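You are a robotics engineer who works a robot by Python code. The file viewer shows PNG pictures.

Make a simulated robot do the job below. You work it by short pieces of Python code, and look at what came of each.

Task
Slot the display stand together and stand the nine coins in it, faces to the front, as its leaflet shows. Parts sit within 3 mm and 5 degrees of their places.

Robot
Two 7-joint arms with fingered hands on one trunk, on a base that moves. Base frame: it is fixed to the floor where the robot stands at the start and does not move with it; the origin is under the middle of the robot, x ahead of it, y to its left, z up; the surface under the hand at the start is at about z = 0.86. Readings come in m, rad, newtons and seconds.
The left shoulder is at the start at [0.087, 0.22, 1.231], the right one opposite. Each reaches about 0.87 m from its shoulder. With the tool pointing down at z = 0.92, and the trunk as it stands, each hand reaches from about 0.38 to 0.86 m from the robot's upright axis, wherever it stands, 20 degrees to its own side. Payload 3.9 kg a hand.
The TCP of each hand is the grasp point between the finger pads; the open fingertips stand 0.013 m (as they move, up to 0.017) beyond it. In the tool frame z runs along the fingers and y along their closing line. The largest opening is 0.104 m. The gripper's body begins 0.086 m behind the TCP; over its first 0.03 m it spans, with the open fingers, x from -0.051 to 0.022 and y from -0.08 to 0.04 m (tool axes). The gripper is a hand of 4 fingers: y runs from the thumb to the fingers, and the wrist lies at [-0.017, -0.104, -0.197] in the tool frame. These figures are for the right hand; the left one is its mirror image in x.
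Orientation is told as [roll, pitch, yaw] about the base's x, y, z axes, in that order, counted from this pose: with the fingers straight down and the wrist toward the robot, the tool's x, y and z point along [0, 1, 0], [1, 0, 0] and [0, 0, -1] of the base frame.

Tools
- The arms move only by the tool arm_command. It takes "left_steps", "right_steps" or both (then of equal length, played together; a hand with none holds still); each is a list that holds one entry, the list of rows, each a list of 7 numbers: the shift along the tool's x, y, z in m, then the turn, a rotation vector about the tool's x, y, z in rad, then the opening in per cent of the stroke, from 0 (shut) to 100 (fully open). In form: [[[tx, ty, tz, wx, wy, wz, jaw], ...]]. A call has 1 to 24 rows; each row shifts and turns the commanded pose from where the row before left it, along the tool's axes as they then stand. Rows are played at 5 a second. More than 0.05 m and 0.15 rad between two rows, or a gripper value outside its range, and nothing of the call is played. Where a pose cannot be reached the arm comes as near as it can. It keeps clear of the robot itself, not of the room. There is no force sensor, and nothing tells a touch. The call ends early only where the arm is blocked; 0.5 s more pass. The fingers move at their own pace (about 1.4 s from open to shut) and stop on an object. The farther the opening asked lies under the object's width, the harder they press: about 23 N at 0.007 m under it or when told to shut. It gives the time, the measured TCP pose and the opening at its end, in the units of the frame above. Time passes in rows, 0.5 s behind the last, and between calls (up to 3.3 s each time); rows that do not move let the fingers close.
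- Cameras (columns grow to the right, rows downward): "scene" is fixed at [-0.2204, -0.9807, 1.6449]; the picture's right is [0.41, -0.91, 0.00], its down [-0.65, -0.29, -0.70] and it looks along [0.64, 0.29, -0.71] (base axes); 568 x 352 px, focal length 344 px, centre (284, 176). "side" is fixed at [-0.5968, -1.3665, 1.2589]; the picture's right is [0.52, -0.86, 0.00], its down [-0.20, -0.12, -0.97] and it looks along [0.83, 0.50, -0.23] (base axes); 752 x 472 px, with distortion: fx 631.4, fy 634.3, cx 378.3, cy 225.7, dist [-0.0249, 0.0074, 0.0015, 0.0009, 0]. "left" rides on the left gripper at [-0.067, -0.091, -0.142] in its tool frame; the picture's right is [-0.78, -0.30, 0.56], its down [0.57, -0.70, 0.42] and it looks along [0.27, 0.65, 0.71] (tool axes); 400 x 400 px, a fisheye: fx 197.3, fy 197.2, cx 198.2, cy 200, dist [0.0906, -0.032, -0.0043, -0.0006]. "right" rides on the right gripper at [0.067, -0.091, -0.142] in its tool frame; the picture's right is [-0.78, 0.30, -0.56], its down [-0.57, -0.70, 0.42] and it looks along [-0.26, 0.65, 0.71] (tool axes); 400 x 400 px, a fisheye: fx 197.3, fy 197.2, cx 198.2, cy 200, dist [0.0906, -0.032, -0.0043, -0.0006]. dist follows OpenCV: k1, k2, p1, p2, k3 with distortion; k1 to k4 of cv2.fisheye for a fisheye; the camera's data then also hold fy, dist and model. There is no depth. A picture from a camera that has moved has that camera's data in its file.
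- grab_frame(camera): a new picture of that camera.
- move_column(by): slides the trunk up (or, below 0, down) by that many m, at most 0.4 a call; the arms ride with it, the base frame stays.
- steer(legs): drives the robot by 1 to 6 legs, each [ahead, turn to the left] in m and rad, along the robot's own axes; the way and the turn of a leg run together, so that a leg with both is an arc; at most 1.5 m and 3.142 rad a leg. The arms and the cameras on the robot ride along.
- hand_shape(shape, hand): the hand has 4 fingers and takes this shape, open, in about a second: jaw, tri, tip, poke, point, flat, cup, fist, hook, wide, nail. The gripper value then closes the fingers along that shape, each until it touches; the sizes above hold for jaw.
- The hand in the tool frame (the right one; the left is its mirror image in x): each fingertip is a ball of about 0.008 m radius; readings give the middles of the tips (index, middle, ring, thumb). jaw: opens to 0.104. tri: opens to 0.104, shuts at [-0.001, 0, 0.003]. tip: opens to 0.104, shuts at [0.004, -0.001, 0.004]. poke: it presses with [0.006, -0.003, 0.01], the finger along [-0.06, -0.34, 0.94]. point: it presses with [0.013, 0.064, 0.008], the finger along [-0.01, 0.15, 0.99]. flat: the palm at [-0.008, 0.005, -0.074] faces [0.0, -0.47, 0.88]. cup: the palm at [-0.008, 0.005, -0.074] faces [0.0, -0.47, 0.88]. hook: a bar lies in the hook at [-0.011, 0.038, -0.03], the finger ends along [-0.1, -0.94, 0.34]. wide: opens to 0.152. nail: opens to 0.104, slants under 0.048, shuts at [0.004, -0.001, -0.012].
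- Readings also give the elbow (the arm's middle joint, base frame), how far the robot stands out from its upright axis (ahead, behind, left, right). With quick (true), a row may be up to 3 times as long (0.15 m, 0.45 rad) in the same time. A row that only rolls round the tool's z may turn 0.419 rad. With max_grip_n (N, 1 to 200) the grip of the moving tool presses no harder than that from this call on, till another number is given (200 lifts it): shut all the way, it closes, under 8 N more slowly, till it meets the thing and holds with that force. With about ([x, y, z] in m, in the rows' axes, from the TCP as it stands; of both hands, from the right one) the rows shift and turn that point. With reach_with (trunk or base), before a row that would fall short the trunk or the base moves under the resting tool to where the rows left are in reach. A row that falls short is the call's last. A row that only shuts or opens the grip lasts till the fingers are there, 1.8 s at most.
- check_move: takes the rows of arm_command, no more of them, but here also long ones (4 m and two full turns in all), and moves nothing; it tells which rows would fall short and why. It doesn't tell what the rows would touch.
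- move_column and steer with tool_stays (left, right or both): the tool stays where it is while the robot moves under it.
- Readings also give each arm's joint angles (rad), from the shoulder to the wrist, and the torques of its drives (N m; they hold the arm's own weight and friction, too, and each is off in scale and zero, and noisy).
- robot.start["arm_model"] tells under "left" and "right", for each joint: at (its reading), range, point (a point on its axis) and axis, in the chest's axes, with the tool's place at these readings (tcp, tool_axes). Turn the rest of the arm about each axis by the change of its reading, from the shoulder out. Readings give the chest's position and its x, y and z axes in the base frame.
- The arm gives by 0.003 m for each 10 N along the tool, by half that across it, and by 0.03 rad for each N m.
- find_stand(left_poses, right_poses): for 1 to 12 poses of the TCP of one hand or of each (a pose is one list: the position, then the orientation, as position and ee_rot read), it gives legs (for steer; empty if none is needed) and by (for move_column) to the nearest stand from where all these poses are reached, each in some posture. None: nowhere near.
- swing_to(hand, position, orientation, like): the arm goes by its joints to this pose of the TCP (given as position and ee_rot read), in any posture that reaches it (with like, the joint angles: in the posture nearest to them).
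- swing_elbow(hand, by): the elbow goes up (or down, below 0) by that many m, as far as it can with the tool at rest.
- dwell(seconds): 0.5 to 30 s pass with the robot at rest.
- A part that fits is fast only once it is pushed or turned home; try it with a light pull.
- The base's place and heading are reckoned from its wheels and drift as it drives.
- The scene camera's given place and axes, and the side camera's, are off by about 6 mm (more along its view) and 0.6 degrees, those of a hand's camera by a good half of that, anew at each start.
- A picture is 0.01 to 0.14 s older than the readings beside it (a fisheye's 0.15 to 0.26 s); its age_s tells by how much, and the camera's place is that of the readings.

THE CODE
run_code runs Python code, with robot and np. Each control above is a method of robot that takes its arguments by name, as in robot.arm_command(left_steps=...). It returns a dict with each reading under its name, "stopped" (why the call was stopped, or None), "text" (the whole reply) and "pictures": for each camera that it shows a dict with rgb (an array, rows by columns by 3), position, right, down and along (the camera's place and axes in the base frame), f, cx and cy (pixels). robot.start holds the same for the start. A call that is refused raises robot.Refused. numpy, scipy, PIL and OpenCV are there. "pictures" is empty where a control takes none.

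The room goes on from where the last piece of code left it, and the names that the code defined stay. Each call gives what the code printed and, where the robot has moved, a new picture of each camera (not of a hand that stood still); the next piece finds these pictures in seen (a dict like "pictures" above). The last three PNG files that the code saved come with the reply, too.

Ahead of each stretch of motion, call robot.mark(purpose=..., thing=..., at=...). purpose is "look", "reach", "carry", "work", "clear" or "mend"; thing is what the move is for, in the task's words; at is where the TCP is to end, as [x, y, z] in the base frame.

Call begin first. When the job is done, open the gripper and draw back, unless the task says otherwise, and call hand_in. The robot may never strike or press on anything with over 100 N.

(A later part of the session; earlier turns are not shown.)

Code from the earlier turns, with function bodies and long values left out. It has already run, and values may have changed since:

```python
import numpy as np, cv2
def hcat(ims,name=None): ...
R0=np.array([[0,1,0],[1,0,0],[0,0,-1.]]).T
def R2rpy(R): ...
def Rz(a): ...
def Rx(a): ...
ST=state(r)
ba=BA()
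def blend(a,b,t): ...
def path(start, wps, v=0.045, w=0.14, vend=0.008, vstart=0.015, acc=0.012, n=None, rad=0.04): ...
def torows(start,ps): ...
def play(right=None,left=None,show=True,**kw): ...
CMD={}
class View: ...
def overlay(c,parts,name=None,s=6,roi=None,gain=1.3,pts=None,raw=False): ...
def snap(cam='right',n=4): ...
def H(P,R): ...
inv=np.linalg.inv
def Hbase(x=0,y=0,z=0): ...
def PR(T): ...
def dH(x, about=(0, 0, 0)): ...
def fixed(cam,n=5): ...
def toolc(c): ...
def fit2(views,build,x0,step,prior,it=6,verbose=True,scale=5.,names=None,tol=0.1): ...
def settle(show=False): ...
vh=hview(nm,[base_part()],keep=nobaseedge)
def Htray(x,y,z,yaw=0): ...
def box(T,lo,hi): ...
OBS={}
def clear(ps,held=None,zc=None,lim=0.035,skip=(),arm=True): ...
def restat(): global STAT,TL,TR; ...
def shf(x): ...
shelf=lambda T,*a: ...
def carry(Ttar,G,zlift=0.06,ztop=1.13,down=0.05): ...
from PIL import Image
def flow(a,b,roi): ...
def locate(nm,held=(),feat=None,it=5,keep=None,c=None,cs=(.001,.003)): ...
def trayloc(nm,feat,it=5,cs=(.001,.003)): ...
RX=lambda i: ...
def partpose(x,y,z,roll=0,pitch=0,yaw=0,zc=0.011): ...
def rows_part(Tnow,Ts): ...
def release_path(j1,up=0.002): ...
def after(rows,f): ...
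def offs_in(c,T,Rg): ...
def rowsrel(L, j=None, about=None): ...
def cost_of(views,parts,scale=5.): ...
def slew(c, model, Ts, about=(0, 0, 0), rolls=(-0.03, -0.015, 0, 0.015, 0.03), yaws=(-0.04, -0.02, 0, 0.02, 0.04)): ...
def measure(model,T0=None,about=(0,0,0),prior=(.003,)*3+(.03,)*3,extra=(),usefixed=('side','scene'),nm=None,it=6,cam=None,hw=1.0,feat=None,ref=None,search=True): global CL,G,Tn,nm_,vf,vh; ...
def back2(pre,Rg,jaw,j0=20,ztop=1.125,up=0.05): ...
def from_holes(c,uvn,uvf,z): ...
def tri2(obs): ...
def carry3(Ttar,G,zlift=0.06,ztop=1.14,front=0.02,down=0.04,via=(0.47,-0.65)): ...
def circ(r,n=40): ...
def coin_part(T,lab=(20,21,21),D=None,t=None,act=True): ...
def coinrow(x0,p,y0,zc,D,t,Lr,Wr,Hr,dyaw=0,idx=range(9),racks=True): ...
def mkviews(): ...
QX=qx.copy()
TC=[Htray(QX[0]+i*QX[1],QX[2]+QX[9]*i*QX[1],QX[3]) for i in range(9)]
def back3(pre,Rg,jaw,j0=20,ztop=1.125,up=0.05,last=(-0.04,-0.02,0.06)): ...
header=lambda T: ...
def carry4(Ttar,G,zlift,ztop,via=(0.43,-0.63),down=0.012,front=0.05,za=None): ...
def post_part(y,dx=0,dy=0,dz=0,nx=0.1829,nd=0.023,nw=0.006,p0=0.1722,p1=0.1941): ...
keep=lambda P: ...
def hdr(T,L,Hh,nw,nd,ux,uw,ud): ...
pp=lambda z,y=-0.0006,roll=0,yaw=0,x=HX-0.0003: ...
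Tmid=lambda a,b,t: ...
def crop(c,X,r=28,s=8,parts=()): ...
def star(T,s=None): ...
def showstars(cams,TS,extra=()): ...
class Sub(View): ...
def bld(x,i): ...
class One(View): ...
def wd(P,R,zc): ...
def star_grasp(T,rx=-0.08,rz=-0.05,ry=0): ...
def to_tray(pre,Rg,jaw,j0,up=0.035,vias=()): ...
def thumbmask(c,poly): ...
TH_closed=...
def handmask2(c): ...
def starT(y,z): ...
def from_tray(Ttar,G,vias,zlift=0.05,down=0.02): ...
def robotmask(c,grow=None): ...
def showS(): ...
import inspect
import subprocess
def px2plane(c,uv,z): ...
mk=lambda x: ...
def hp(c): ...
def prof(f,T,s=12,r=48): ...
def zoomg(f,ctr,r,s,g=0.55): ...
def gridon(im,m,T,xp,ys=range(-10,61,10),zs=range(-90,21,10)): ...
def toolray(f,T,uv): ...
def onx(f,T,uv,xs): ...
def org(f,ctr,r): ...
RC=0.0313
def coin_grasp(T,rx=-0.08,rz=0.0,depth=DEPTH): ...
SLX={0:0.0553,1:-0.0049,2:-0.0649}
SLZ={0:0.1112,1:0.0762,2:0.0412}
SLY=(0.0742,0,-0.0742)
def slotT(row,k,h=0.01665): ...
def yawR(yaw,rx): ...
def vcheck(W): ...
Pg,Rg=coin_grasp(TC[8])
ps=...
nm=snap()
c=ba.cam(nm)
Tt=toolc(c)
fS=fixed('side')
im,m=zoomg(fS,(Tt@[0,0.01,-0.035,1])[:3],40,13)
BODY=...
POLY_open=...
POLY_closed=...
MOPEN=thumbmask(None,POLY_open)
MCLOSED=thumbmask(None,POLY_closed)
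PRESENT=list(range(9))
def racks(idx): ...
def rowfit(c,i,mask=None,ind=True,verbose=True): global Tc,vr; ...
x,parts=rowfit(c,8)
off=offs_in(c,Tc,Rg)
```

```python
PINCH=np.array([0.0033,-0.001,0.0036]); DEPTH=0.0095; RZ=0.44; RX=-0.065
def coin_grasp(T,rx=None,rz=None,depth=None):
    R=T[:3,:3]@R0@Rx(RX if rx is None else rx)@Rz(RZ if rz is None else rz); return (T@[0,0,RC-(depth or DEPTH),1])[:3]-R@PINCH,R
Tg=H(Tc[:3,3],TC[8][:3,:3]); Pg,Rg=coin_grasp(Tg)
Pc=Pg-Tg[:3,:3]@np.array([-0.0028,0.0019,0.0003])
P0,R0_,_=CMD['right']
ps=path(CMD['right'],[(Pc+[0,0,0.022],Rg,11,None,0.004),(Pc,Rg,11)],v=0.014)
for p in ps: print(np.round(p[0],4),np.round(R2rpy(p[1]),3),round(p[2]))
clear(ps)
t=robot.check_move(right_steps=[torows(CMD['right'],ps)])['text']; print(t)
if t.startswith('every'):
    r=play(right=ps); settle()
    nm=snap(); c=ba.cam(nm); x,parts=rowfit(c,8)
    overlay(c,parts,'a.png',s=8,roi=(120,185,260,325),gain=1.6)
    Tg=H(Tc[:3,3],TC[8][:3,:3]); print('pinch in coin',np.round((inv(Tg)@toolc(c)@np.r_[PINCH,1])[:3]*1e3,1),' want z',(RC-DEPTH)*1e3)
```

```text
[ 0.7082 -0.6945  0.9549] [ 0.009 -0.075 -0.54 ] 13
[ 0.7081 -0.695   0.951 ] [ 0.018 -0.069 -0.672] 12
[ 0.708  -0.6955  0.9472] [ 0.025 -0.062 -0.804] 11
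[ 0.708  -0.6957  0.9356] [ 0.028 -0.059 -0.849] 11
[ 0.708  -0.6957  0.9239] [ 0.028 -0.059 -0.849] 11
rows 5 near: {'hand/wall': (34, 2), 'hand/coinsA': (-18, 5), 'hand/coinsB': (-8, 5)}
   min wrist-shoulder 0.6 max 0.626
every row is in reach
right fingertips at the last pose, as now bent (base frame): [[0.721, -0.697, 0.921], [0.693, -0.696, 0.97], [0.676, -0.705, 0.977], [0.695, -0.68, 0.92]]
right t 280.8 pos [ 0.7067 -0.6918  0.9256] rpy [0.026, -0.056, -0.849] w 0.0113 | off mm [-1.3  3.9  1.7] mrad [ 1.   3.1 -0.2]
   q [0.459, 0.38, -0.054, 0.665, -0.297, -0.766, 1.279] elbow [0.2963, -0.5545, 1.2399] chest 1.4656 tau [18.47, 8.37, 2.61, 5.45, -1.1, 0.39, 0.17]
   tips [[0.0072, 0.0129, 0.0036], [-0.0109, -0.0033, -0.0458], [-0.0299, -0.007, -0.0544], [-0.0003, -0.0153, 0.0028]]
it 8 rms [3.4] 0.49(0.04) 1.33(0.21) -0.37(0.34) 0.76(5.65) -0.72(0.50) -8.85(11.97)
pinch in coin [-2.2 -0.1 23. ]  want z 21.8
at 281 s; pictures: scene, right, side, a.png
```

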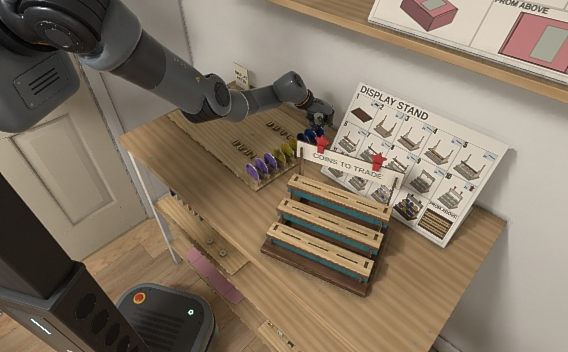

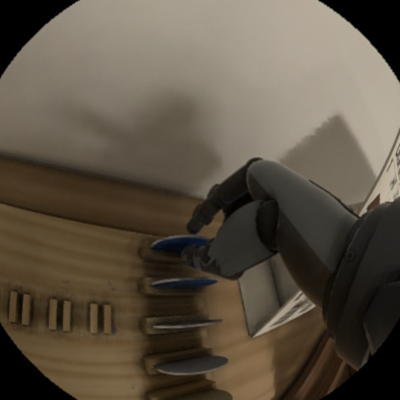

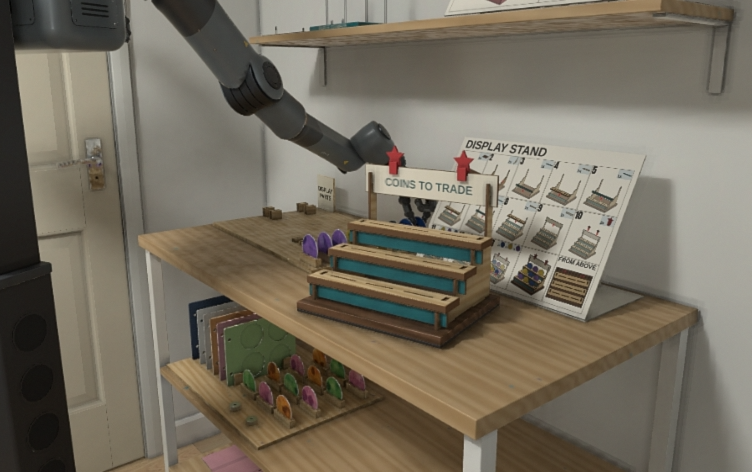

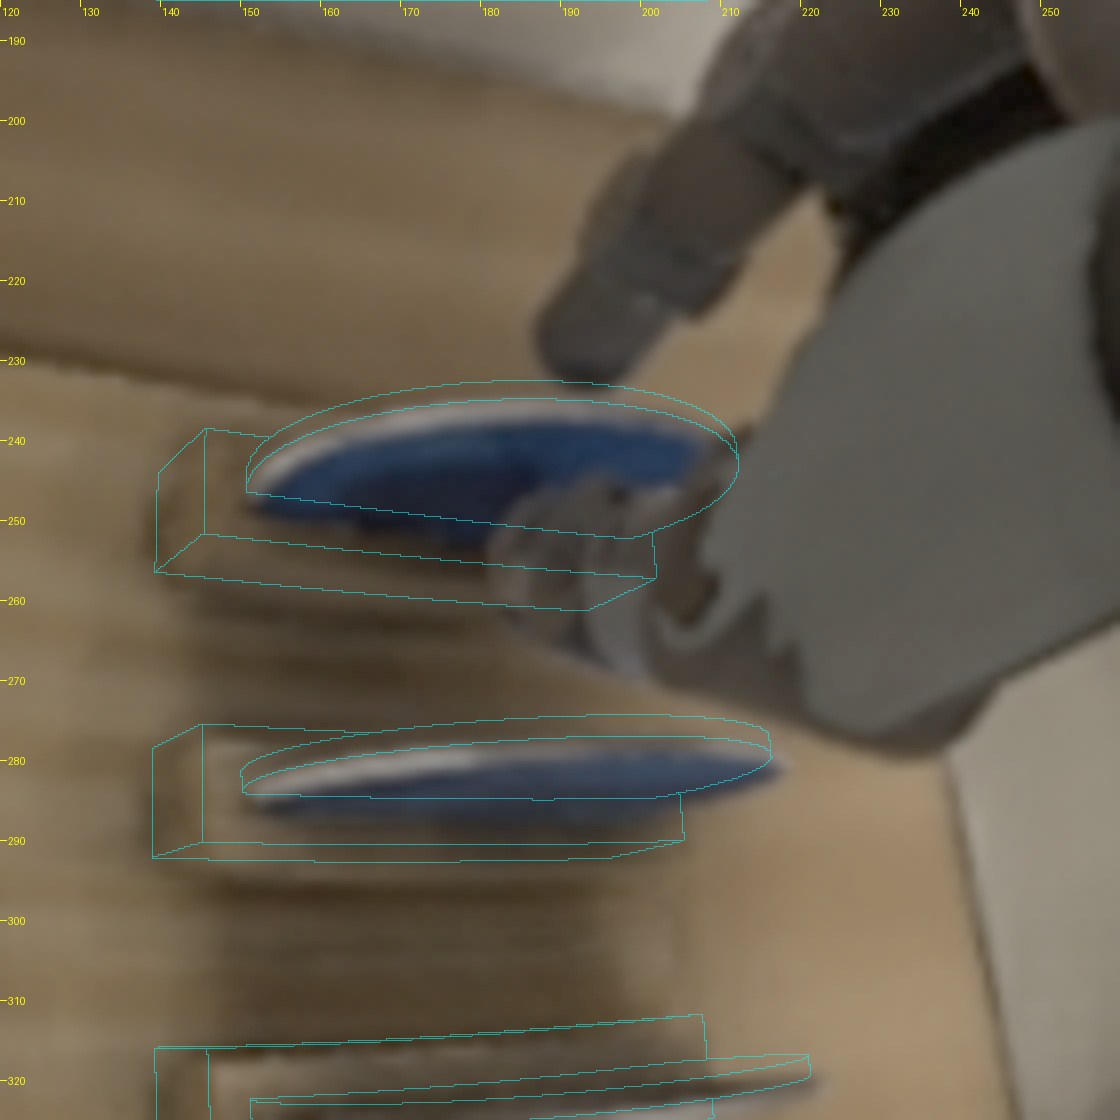

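```python
def rowfit(c,i,mask=None,verbose=True,span=2):
    global Tc,vr
    idx=[k for k in range(9) if abs(k-i)<=span]; RT=Htray(0,0,0)[:3,:3]
    def poses(x,s): 
        return {k:H(RT@(x[:3]+s),np.eye(3))@TC[k]@(dH([0,x[4],0,0,x[3],x[5]],(0,0,-RC)) if k==i else np.eye(4)) for k in idx}
    def build(x,s):
        Ps=poses(x,s); sh=RT@(x[:3]+s)
        return [coin_part(Ps[k],(20+2*(k%2),21,21)) for k in idx if k in PRESENT]+[dict(p,o=p['o']+sh) for p in racks(idx)]
    vr=View(c,[],mask=MOPEN if mask is None else mask)
    best=min((cost_of([vr],build(np.zeros(6),np.array([a,b,0]))),a,b) for a in np.arange(-4,4.1,1)*1e-3 for b in (-.002,0,.002))
    s=np.array([best[1],best[2],0]); print('coarse',s*1e3)
    x,sd=fit2([vr],lambda x:build(x,s),np.zeros(6),[.0004]*3+[.006,.0004,.005],[.003,.003,.003,.03,.0015,.02],it=8,verbose=verbose)
    Tc=poses(x,s)[i]; return x,build(x,s)
x,parts=rowfit(c,8)
overlay(c,parts,'a.png',s=8,roi=(120,185,260,325),gain=1.6)
Tg=H(Tc[:3,3],TC[8][:3,:3]); print('pinch in coin',np.round((inv(Tg)@toolc(c)@np.r_[PINCH,1])[:3]*1e3,1),' want z',(RC-DEPTH)*1e3)
```

```text
coarse [-2.  0.  0.]
it 4 rms [2.8] 0.22(0.02) 0.29(0.11) -0.46(0.17) 4.56(2.73) -0.55(0.23) 0.98(6.97)
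pinch in coin [-0.   0.8 23.1]  want z 21.8
at 281 s; pictures: a.png
```

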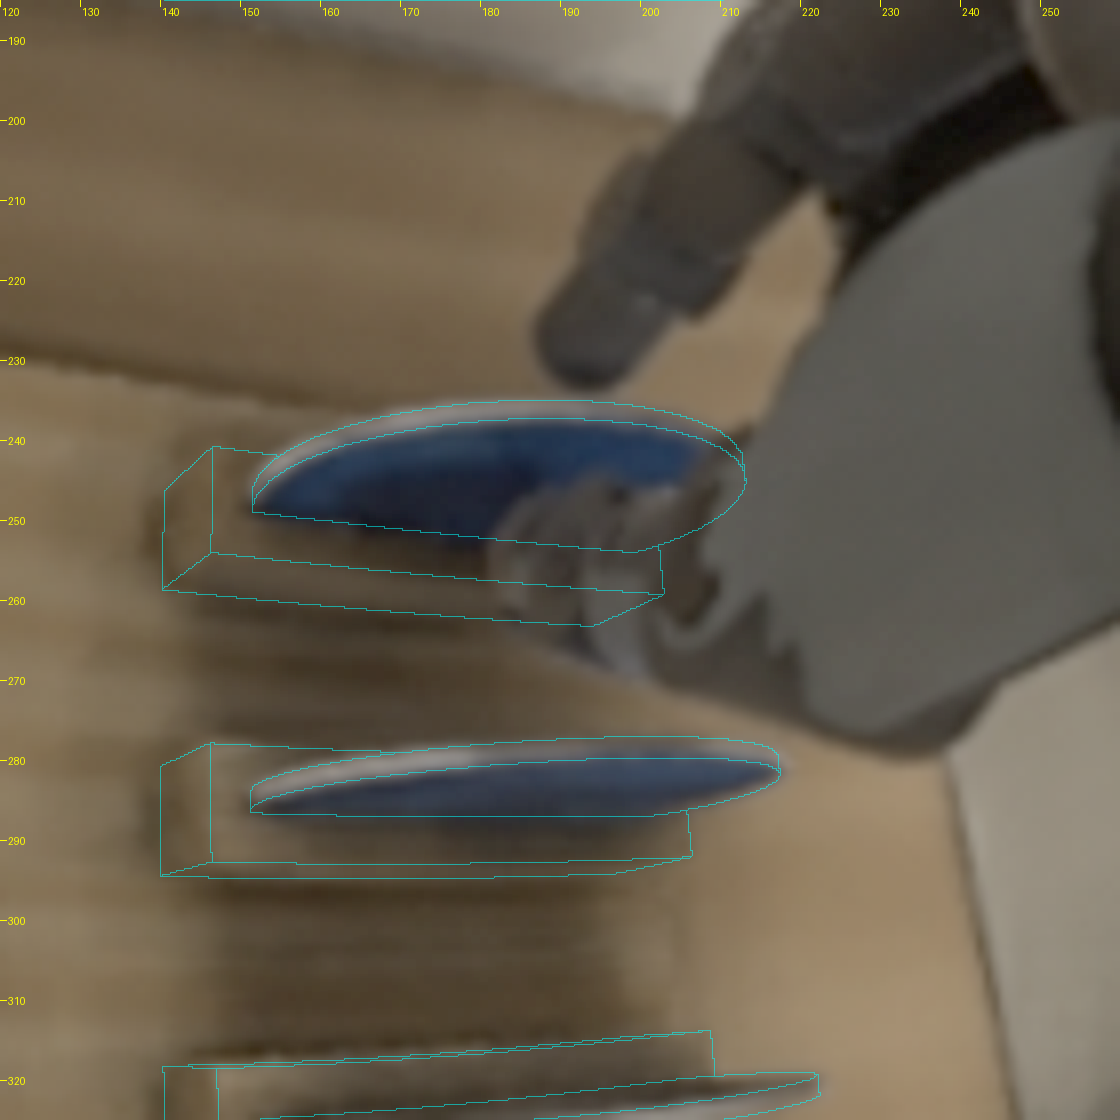

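```python
P0,R0_,j=CMD['right']; P1=P0+Tg[:3,:3]@[0,-0.0005,-0.0015]
r=play(right=[(P1,R0_,9),(P1,R0_,0)],max_grip_n=8); settle()
nm=snap(); c=ba.cam(nm); x,parts=rowfit(c,8,mask=MCLOSED)
overlay(c,parts,'a.png',s=8,roi=(120,185,260,325),gain=1.6)
print('pinch in coin',np.round((inv(Tc)@toolc(c)@np.r_[PINCH,1])[:3]*1e3,1))
```

```text
right t 282.5 pos [ 0.7045 -0.6938  0.924 ] rpy [0.026, -0.056, -0.849] w 0.0 | off mm [-3.3  2.4  1.6] mrad [ 1.   3.1 -0.2]
   q [0.459, 0.379, -0.056, 0.658, -0.298, -0.757, 1.285] elbow [0.2963, -0.5545, 1.2399] chest 1.4656 tau [19.11, 8.47, 2.54, 4.9, -1.09, 0.44, 0.19]
   tips [[0.0072, 0.0059, 0.0043], [-0.0116, -0.0034, -0.0468], [-0.03, -0.006, -0.054], [-0.0002, -0.0061, 0.0028]]
coarse [-1.  0.  0.]
it 4 rms [2.9] -0.23(0.02) 0.84(0.10) 1.12(0.15) 29.22(3.28) -1.53(0.26) 18.44(8.77)
pinch in coin [-1.7  0.9 20.6]
at 283 s; pictures: scene, right, side, a.png
```

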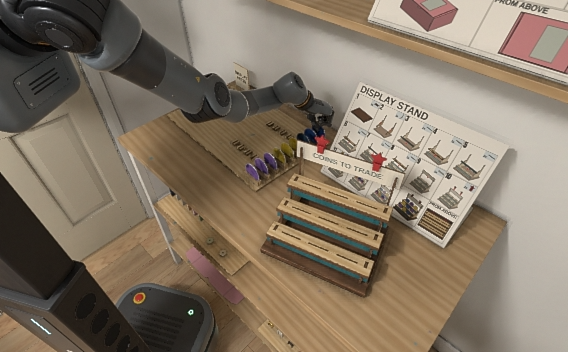

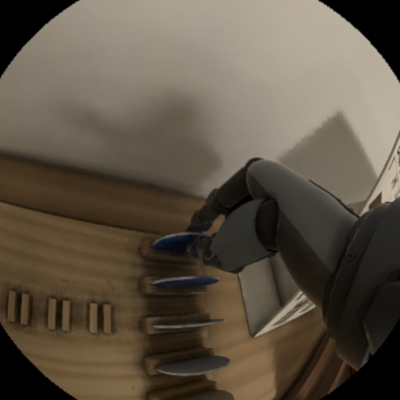

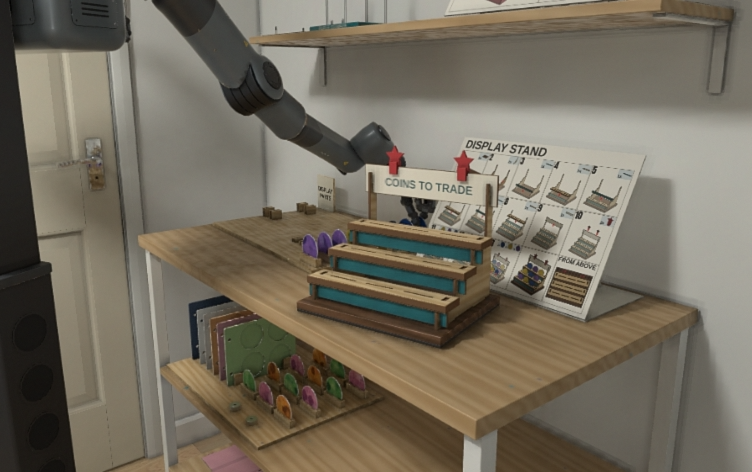

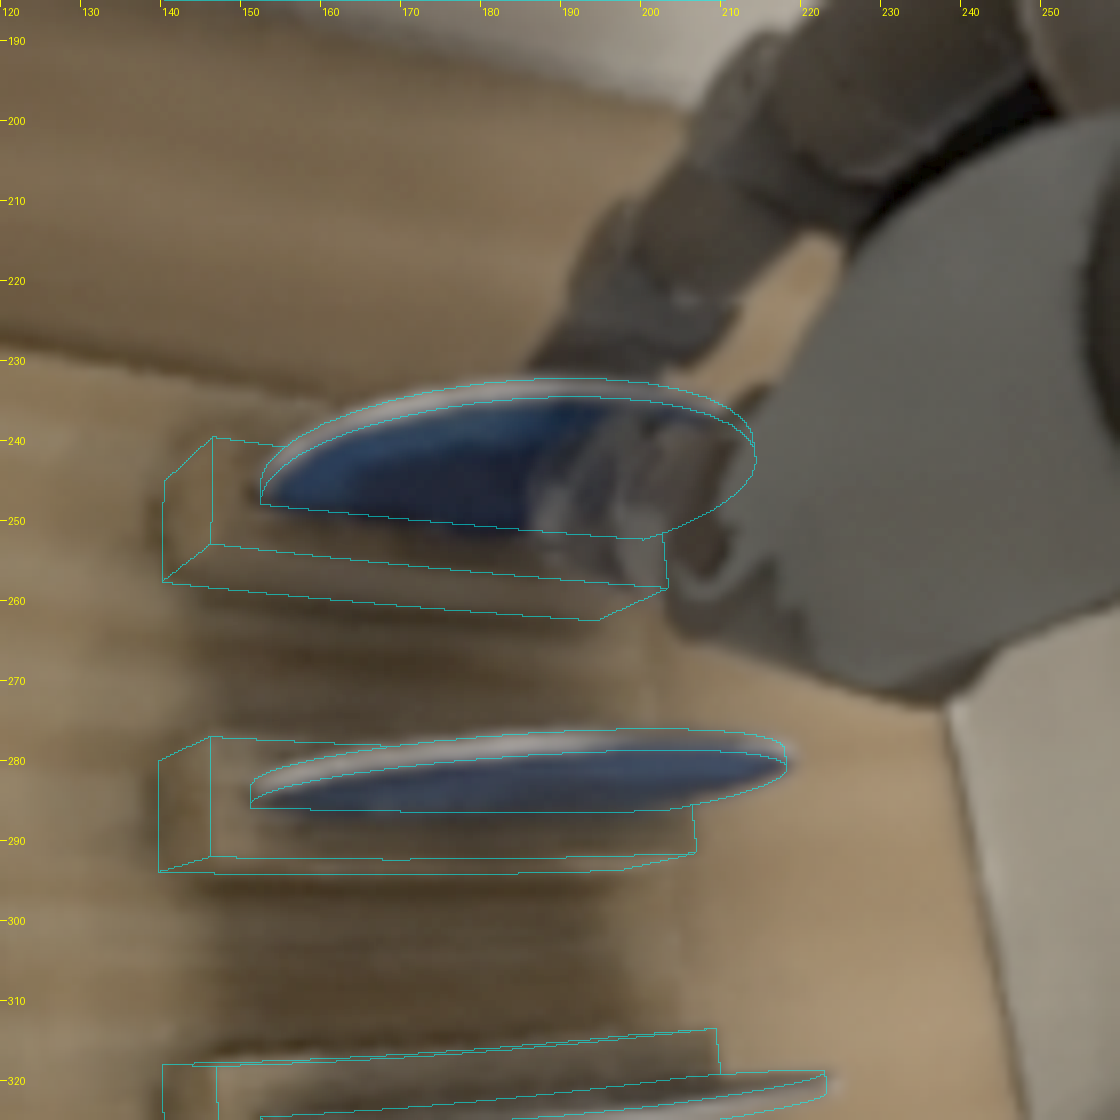

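```python
G=inv(toolc(c))@Tc; P0,R0_,j=CMD['right']
robot.mark(purpose='carry',thing='blue coin',at=list(map(float,coin_grasp(slotT(0,0))[0])))
ps=path(CMD['right'],[(P0+[0,0,0.035],R0_,0)],v=0.014)
r=play(right=ps); settle()
PRESENT.remove(8)
nm=snap(); c=ba.cam(nm); Ts=toolc(c)@G
overlay(c,[coin_part(Ts)],'a.png',s=8,roi=(120,185,260,325),gain=1.6)
hcat([crop(fixed('side'),Ts[:3,3],28,13,[coin_part(Ts)]),crop(fixed('scene'),Ts[:3,3],18,15,[coin_part(Ts)])],'b.png')
```

```text
right t 284.1 pos [ 0.7055 -0.6941  0.9568] rpy [0.026, -0.056, -0.849] w 0.0 | off mm [-2.3  2.1 -0.6] mrad [ 1.   3.1 -0.2]
   q [0.396, 0.387, -0.009, 0.864, -0.26, -0.887, 1.189] elbow [0.2788, -0.5641, 1.2321] chest 1.4656 tau [19.3, 9.11, 3.14, 5.41, -1.1, 0.47, 0.15]
   tips [[0.0069, 0.0048, 0.0038], [-0.0115, -0.0009, -0.0571], [-0.03, -0.0045, -0.0641], [-0.0016, -0.0052, 0.0036]]
at 285 s; pictures: scene, right, side, a.png, b.png
```

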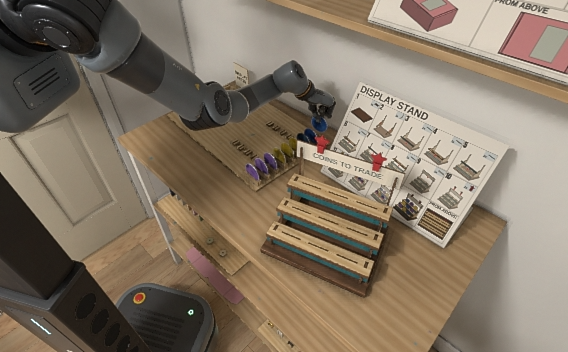

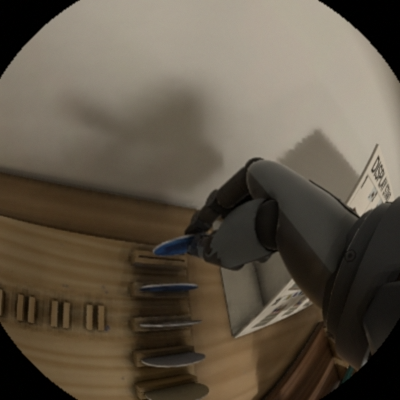

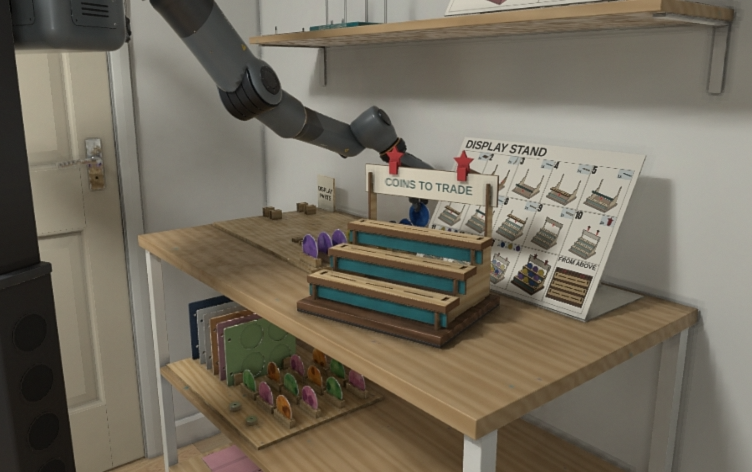

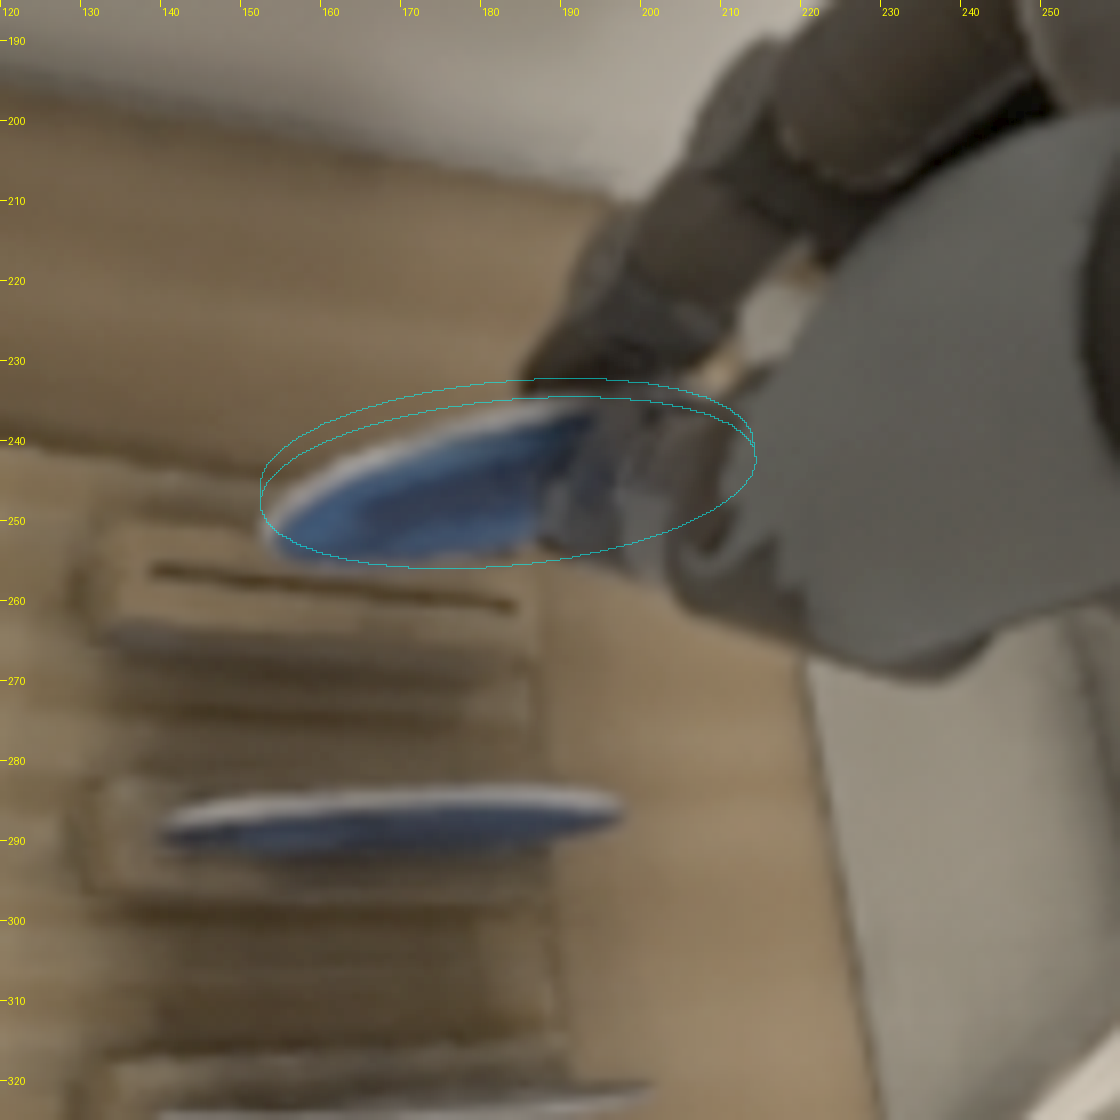

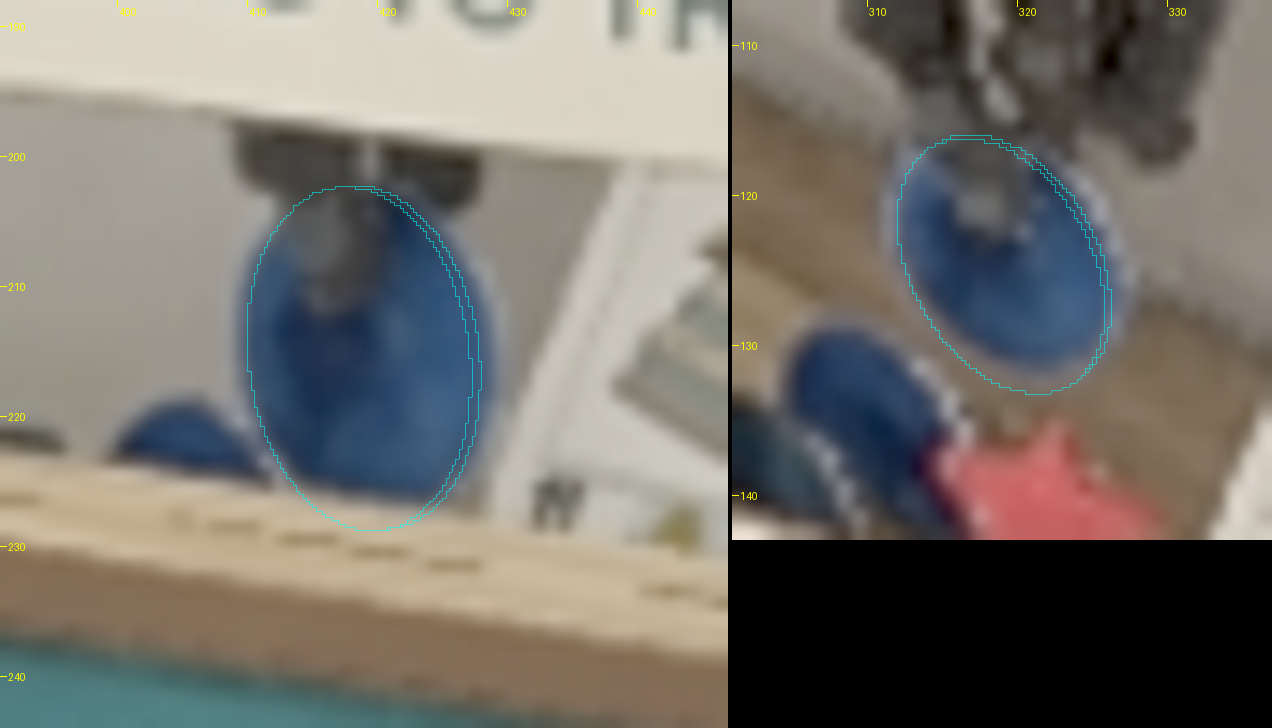

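```python
POLY_closed=[(185,232),(188,221),(190,211)]+BODY[2:-3]+[(246,267),(234,273),(215,268),(204,264),(198,259),(186,254),(185,247),(191,240),(194,234)]
MCLOSED=thumbmask(None,POLY_closed)
def coin(T): return [coin_part(T)]
AB=(0,0,RC-0.010)
def upright(T):
    # the same disc, its frame turned about the normal so that z is as near to up as it can be
    n=T[:3,0]; z=np.array([0,0,1.])-n*n[2]; z/=np.linalg.norm(z); return H(T[:3,3],np.c_[n,np.cross(z,n),z])
def handfit(c,Ts,views=(),static=(),yaws=np.arange(-.1,.36,.04),pitches=np.arange(-.12,.121,.04),prior=(.0012,.002,.002,.08,.1),verbose=True):
    global vh
    vh=View(c,static,mask=MCLOSED); V=[vh]+list(views); mkT=lambda x:Ts@dH([x[0],x[1],x[2],0,x[3],x[4]],AB)
    b=min((cost_of(V,coin(mkT([dx,0,0,p,y]))),dx,p,y) for p in pitches for y in yaws for dx in(-.001,0,.001)) if len(yaws)*len(pitches)>1 else (0,0,0,0)
    x0=np.array([b[1],0,0,b[2],b[3]]); 
    if verbose: print('coarse',np.round(x0*1e3))
    x,sd=fit2(V,lambda x:coin(mkT(x)),x0,[.0004]*3+[.006]*2,prior,it=8,verbose=verbose); return mkT(x)
Tn=handfit(c,Ts); G=inv(toolc(c))@Tn
def inhand(G): 
    n=G[:3,0]; print('normal in tool',np.round(n,3),'yaw %.3f pitch %.3f'%(np.arctan2(n[0],n[1]),np.arcsin(n[2])),'pinch in coin',np.round((inv(G)@np.r_[np.mean(np.array(ST['right_fingertips'])[[0,3]],0),1])[:3]*1e3,1))
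inhand(G)
overlay(c,coin(Tn),'a.png',s=10,roi=(135,205,245,285),gain=1.6)
hcat([crop(fixed('side'),Ts[:3,3],28,13,coin(Tn)),crop(fixed('scene'),Ts[:3,3],18,15,coin(Tn))],'b.png')
```

```text
coarse [  1.   0.   0.   0. -60.]
it 8 rms [3.9] 1.20(0.72) -1.10(0.92) -1.25(1.55) 5.34(10.99) 49.50(22.32)
normal in tool [0.485 0.869 0.097] yaw 0.509 pitch 0.097 pinch in coin [-1.9  0.8 21.7]
at 285 s; pictures: a.png, b.png
```

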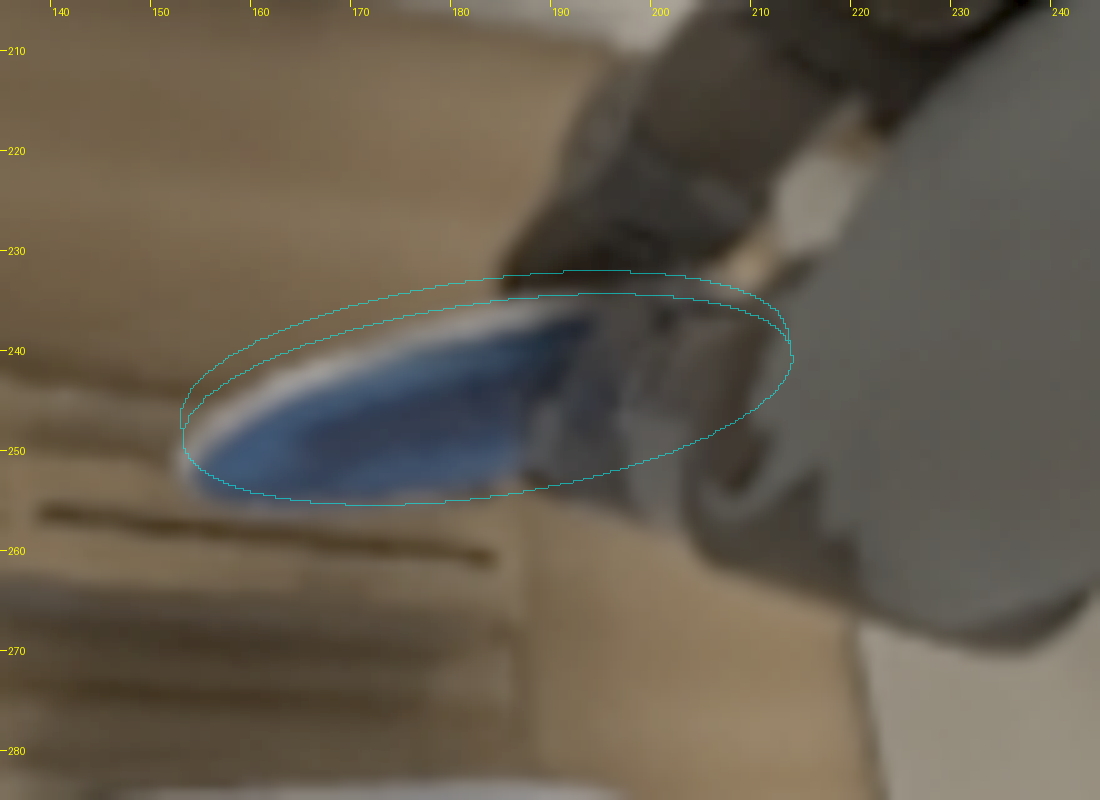

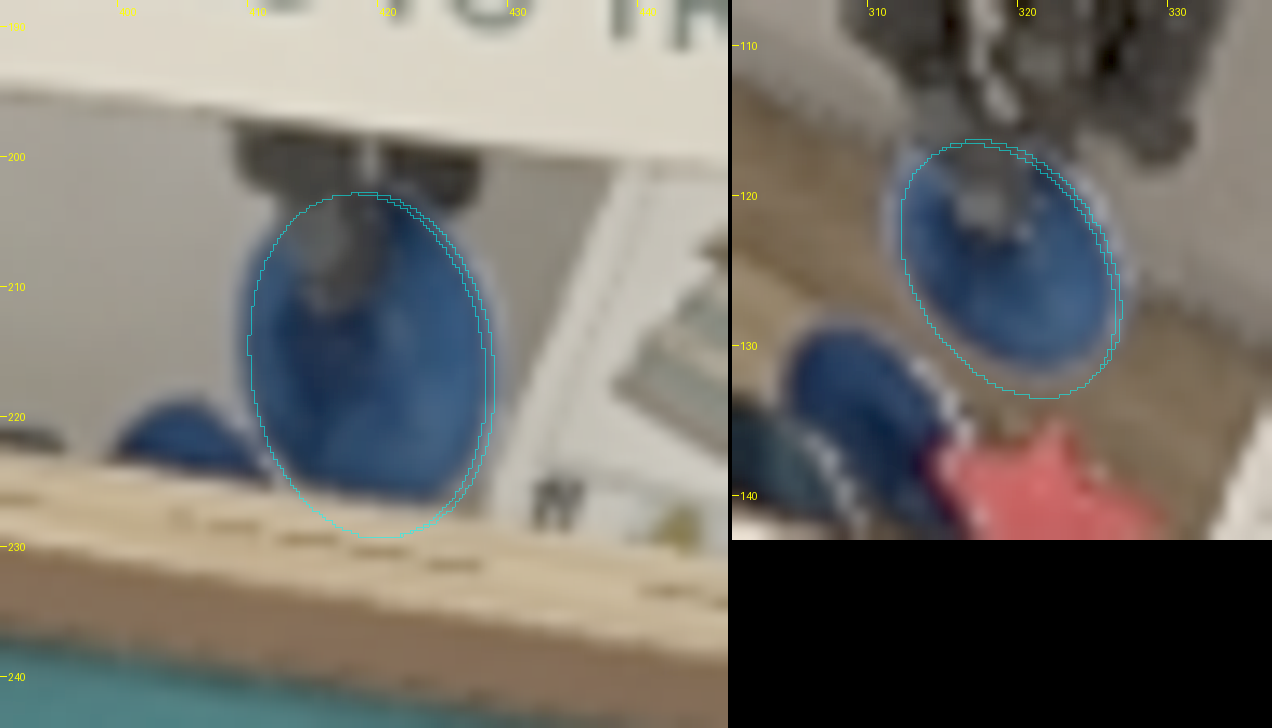

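```python
def gain_of(views,parts,scale=5.):
    t=0
    for s in views:
        s.prep(parts); r=s.res(parts); g=lambda a:cv2.GaussianBlur(np.ascontiguousarray(a),(0,0),s.sig).reshape(a.shape)[s.sel]
        r0=s.I[s.sel]-g(s.I*s.wt[...,None])/g(s.wt)[:,None]
        t+=s.w*(np.log1p((r0**2).mean(1)/scale**2)-np.log1p((r**2).mean(1)/scale**2)).sum()
    return t
def handfit(c,Ts,views=(),static=(),yaws=np.arange(-.1,.36,.04),pitches=np.arange(-.12,.121,.03),dxs=(-.0015,0,.0015),prior=(.0012,.002,.002,.08,.1),verbose=True):
    global vh
    vh=View(c,static,mask=MCLOSED); V=[vh]+list(views); mkT=lambda x:Ts@dH([x[0],x[1],x[2],0,x[3],x[4]],AB)
    b=max((gain_of(V,coin(mkT([dx,0,0,p,y]))),dx,p,y) for p in pitches for y in yaws for dx in dxs)
    x0=np.array([b[1],0,0,b[2],b[3]]); 
    if verbose: print('coarse',np.round(x0*1e3))
    x,sd=fit2(V,lambda x:coin(mkT(x)),x0,[.0004]*3+[.006]*2,prior,it=8,verbose=verbose); return mkT(x)
import time; t0=time.time()
Tn=handfit(c,Ts); G=inv(toolc(c))@Tn; print(time.time()-t0)
inhand(G)
overlay(c,coin(Tn),'a.png',s=10,roi=(135,205,245,285),gain=1.6)
hcat([crop(fixed('side'),Ts[:3,3],28,13,coin(Tn)),crop(fixed('scene'),Ts[:3,3],18,15,coin(Tn))],'b.png')
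```

```text
coarse [  0.   0.   0.   0. 180.]
it 4 rms [3.5] 0.06(0.61) -0.20(0.74) -0.13(1.51) -7.10(5.84) 185.20(9.98)
15.282363653182983
normal in tool [0.6   0.796 0.083] yaw 0.646 pitch 0.083 pinch in coin [-0.8 -0.  20.6]
at 285 s; pictures: a.png, b.png
```

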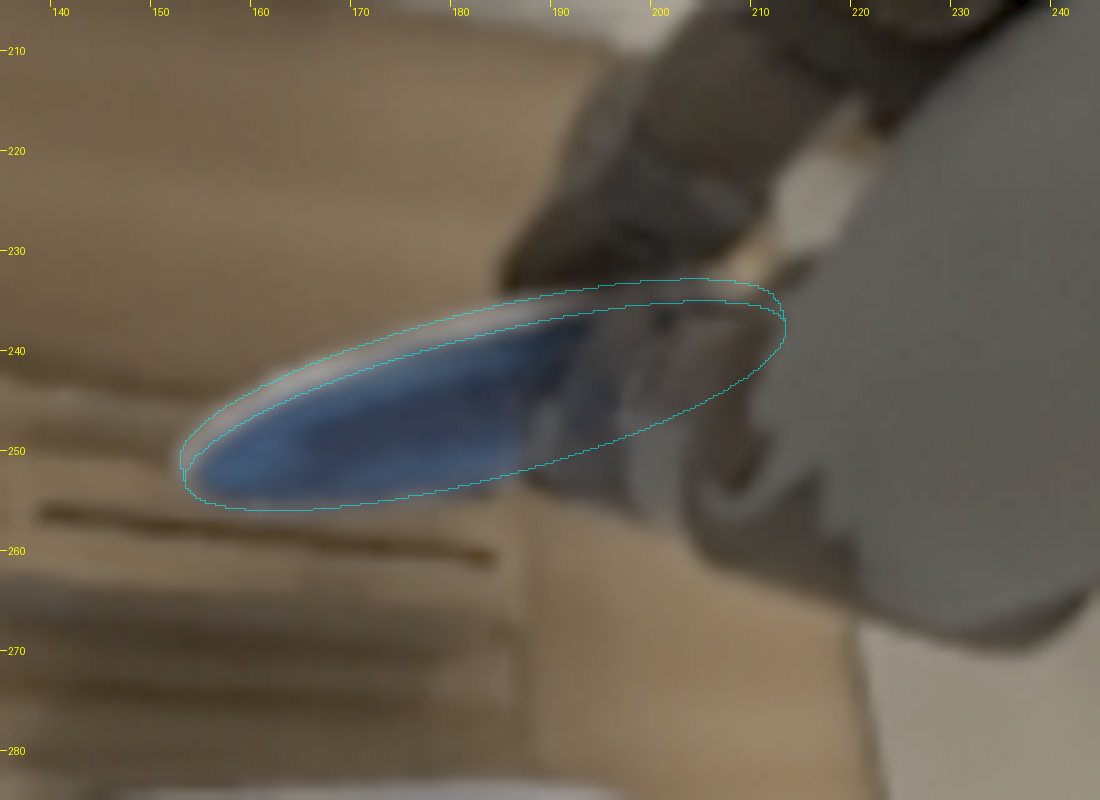

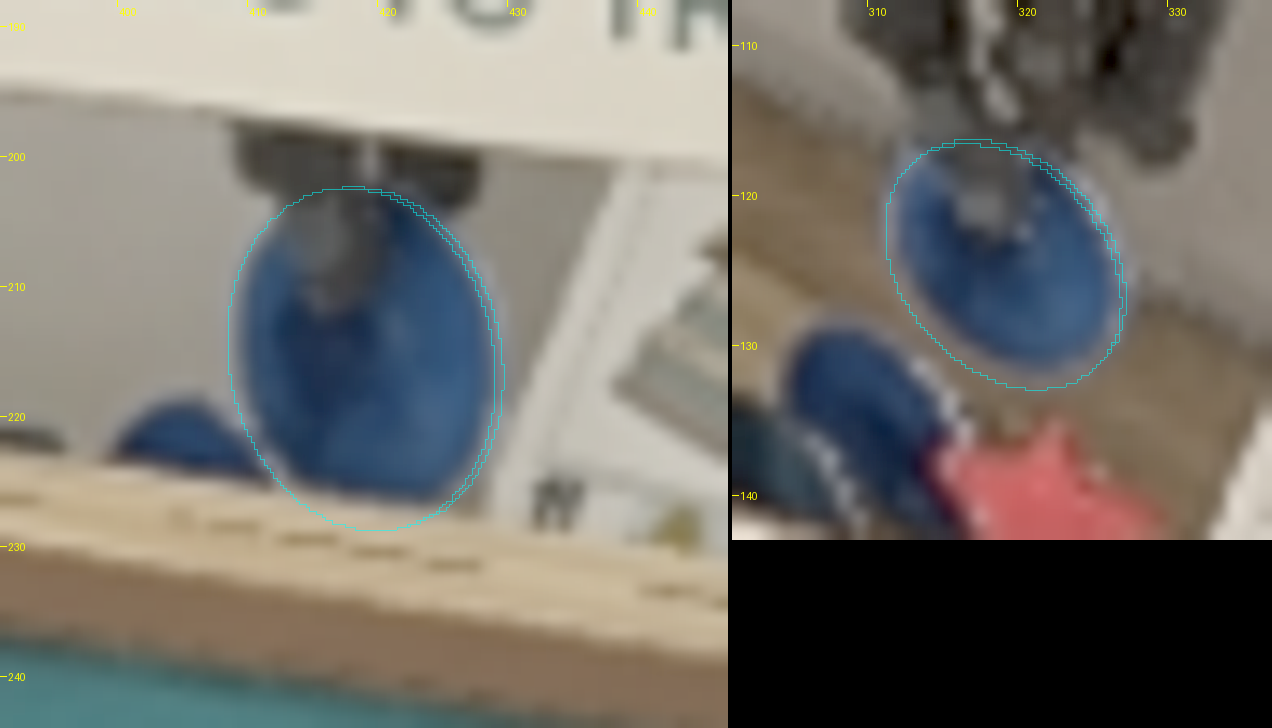

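```python
HS=np.array([[7,7,4,8],[8,18,-5,8.5],[9,27,-29,9.5],[10,30,-50,9.5],[11,32,-74,13],[-11,25,-30,9.5],[-11,3,-34,8.5],[-11,33,-74,13],[-33,21,-32,9.5],[-31,0,-38,8.5],[-35,31,-74,15],[-1,-8,4,8],[-1,-11,9,6.5],[0,-21,-12,10],[0,-35,-43,12],[-5,-33,-75,18],[-12,-10,-110,40],[-17,-55,-135,40],[72,-98,-152,28]])*1e-3
for k,sg in(('star1',-1),('star2',1)):
    OBS[k]=box(Hbase(),(0.091,sg*0.07-0.02,0.213),(0.097,sg*0.07+0.02,0.252)); OBS[k+'f']=box(Hbase(),(0.0857,sg*0.07-0.008,0.199),(0.102,sg*0.07+0.008,0.221))
def set_coin_obs():
    for k in [k for k in OBS if k.startswith('coin')]: OBS.pop(k)
    for i in PRESENT: OBS['coin%d'%i]=box(TC[i],(-.0012,-.018,-.031),(.0012,.018,.0313)); OBS['coin%db'%i]=box(TC[i],(-.0012,-.031,-.031),(.0012,.031,.022))
    for (row,k) in PLACED: OBS['coinS%d%d'%(row,k)]=box(slotT(row,k),(-.002,-.031,-.017),(.002,.031,.0313))
    OBS['coinracks']=box(Htray(0,0,0),(0.014,-0.531,0.86),(0.326,-0.463,0.8865))
PLACED=[]; set_coin_obs()
def slotpose(row,k,zb,tau=0.0,dx=0,dy=0):
    # coin with its lowest point zb over the shelf top, above the slot's middle, its top tilted tau to the front
    return Hbase(SLX[row]+dx,SLY[k]+dy,SLZ[row]+zb)@dH([0,0,0,0,-tau,0],(0,0,0))@H([0,0,RC],np.eye(3))
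def Gup(G,Tt):
    return inv(Tt)@upright(Tt@G)
def cpts(G): a=np.linspace(0,6.283,24,endpoint=False); return (np.c_[0*a,RC*np.cos(a),RC*np.sin(a),1+0*a]@G.T)[:,:3]
OFFS=np.array([-0.0020,0.0035,0.001])
def carry_path(row,k,G,tau,zb=0.006,lift=True):
    P0,R0_,j=CMD['right']; Tt=H(-OFFS,np.eye(3))@slotpose(row,k,zb,tau)@inv(G); Ph,Rh=PR(Tt)
    zt=Ph[2]+0.013; xf={0:0.345,1:0.30,2:0.245}[row]; yw=lambda a:Rz(a)@Rh
    W=[]
    if lift: W.append((np.r_[P0[:2],0.998],R0_,j,0.03,0.025))
    v1=np.array([0.43 if row==0 else 0.40,-0.612 if row==0 else -0.60,max(zt-0.04,1.003)])
    if P0[0]>0.47: W.append((v1,blend((P0,R0_,0),(Ph,yw(0.33),0),0.85)[1],j,None,0.06))
    W.append((np.array([xf,-0.675,zt-0.012 if row==0 else zt]),yw(0.38 if row==0 else 0.2),j,None,0.05))
    W.append((Ph+Hbase()[:3,:3]@[-0.010,0.020,0.013],yw(0.08),j,None,0.03))
    W.append((Ph,Rh,j,0.015))
    return path(CMD['right'],W)
G=Gup(G,toolc(c))
ps=carry_path(0,0,G,0.10)
for p in ps: print(np.round(p[0],3),np.round(R2rpy(p[1]),2),round(wd(p[0],p[1],1.4656),3))
clear(ps,cpts(G))
print(robot.check_move(right_steps=[torows(CMD['right'],ps)])['text'][:300])
```

```text
[ 0.708 -0.696  0.977] [ 0.03 -0.06 -0.85] 0.597
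[ 0.691 -0.691  0.999] [ 0.03 -0.06 -0.82] 0.569
[ 0.652 -0.679  1.003] [ 0.04 -0.07 -0.77] 0.529
[ 0.611 -0.667  1.007] [ 0.05 -0.08 -0.71] 0.488
[ 0.569 -0.654  1.01 ] [ 0.06 -0.09 -0.65] 0.45
[ 0.528 -0.642  1.014] [ 0.07 -0.11 -0.59] 0.413
[ 0.487 -0.629  1.018] [ 0.08 -0.12 -0.53] 0.38
[ 0.445 -0.623  1.023] [ 0.09 -0.13 -0.47] 0.35
[ 0.404 -0.633  1.032] [ 0.1  -0.14 -0.41] 0.329
[ 0.371 -0.658  1.043] [ 0.1  -0.15 -0.37] 0.32
[ 0.352 -0.695  1.053] [ 0.1  -0.15 -0.4 ] 0.325
[ 0.355 -0.734  1.059] [ 0.1  -0.15 -0.52] 0.337
[ 0.36  -0.762  1.061] [ 0.1  -0.15 -0.61] 0.349
[ 0.365 -0.779  1.056] [ 0.1  -0.15 -0.67] 0.36
[ 0.37  -0.788  1.05 ] [ 0.1  -0.15 -0.71] 0.37
rows 15 near: {'hand/coin7': (30, 1), 'part/coin7': (17, 3), 'part/coin7b': (26, 3), 'part/coinracks': (22, 1), 'part/coin6': (19, 4), 'part/coin6b': (29, 4), 'part/coin5': (23, 5), 'part/coin5b': (32, 5), 'part/coin4': (27, 5), 'part/coin3': (30, 6), 'part/coin2': (34, 7), 'hand/header': (11, 15), 'part/shelf3': (5, 15), 'part/step3L': (17, 12), 'part/riser3': (24, 15), 'hand/postL': (23, 13), 'hand/star2': (11, 15), 'hand/star2f': (6, 15), 'part/postL': (33, 15)}
   min wrist-shoulder 0.32 max 0.604
every row is in reach
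right fingertips at the last pose, as now bent (base frame): [[0.378, -0.784, 1.048], [0.349, -0.791, 1.105], [0.334, -0.805, 1.111], [0.364, -0.783, 1.047]]
at 285 s; pictures: scene, side
```

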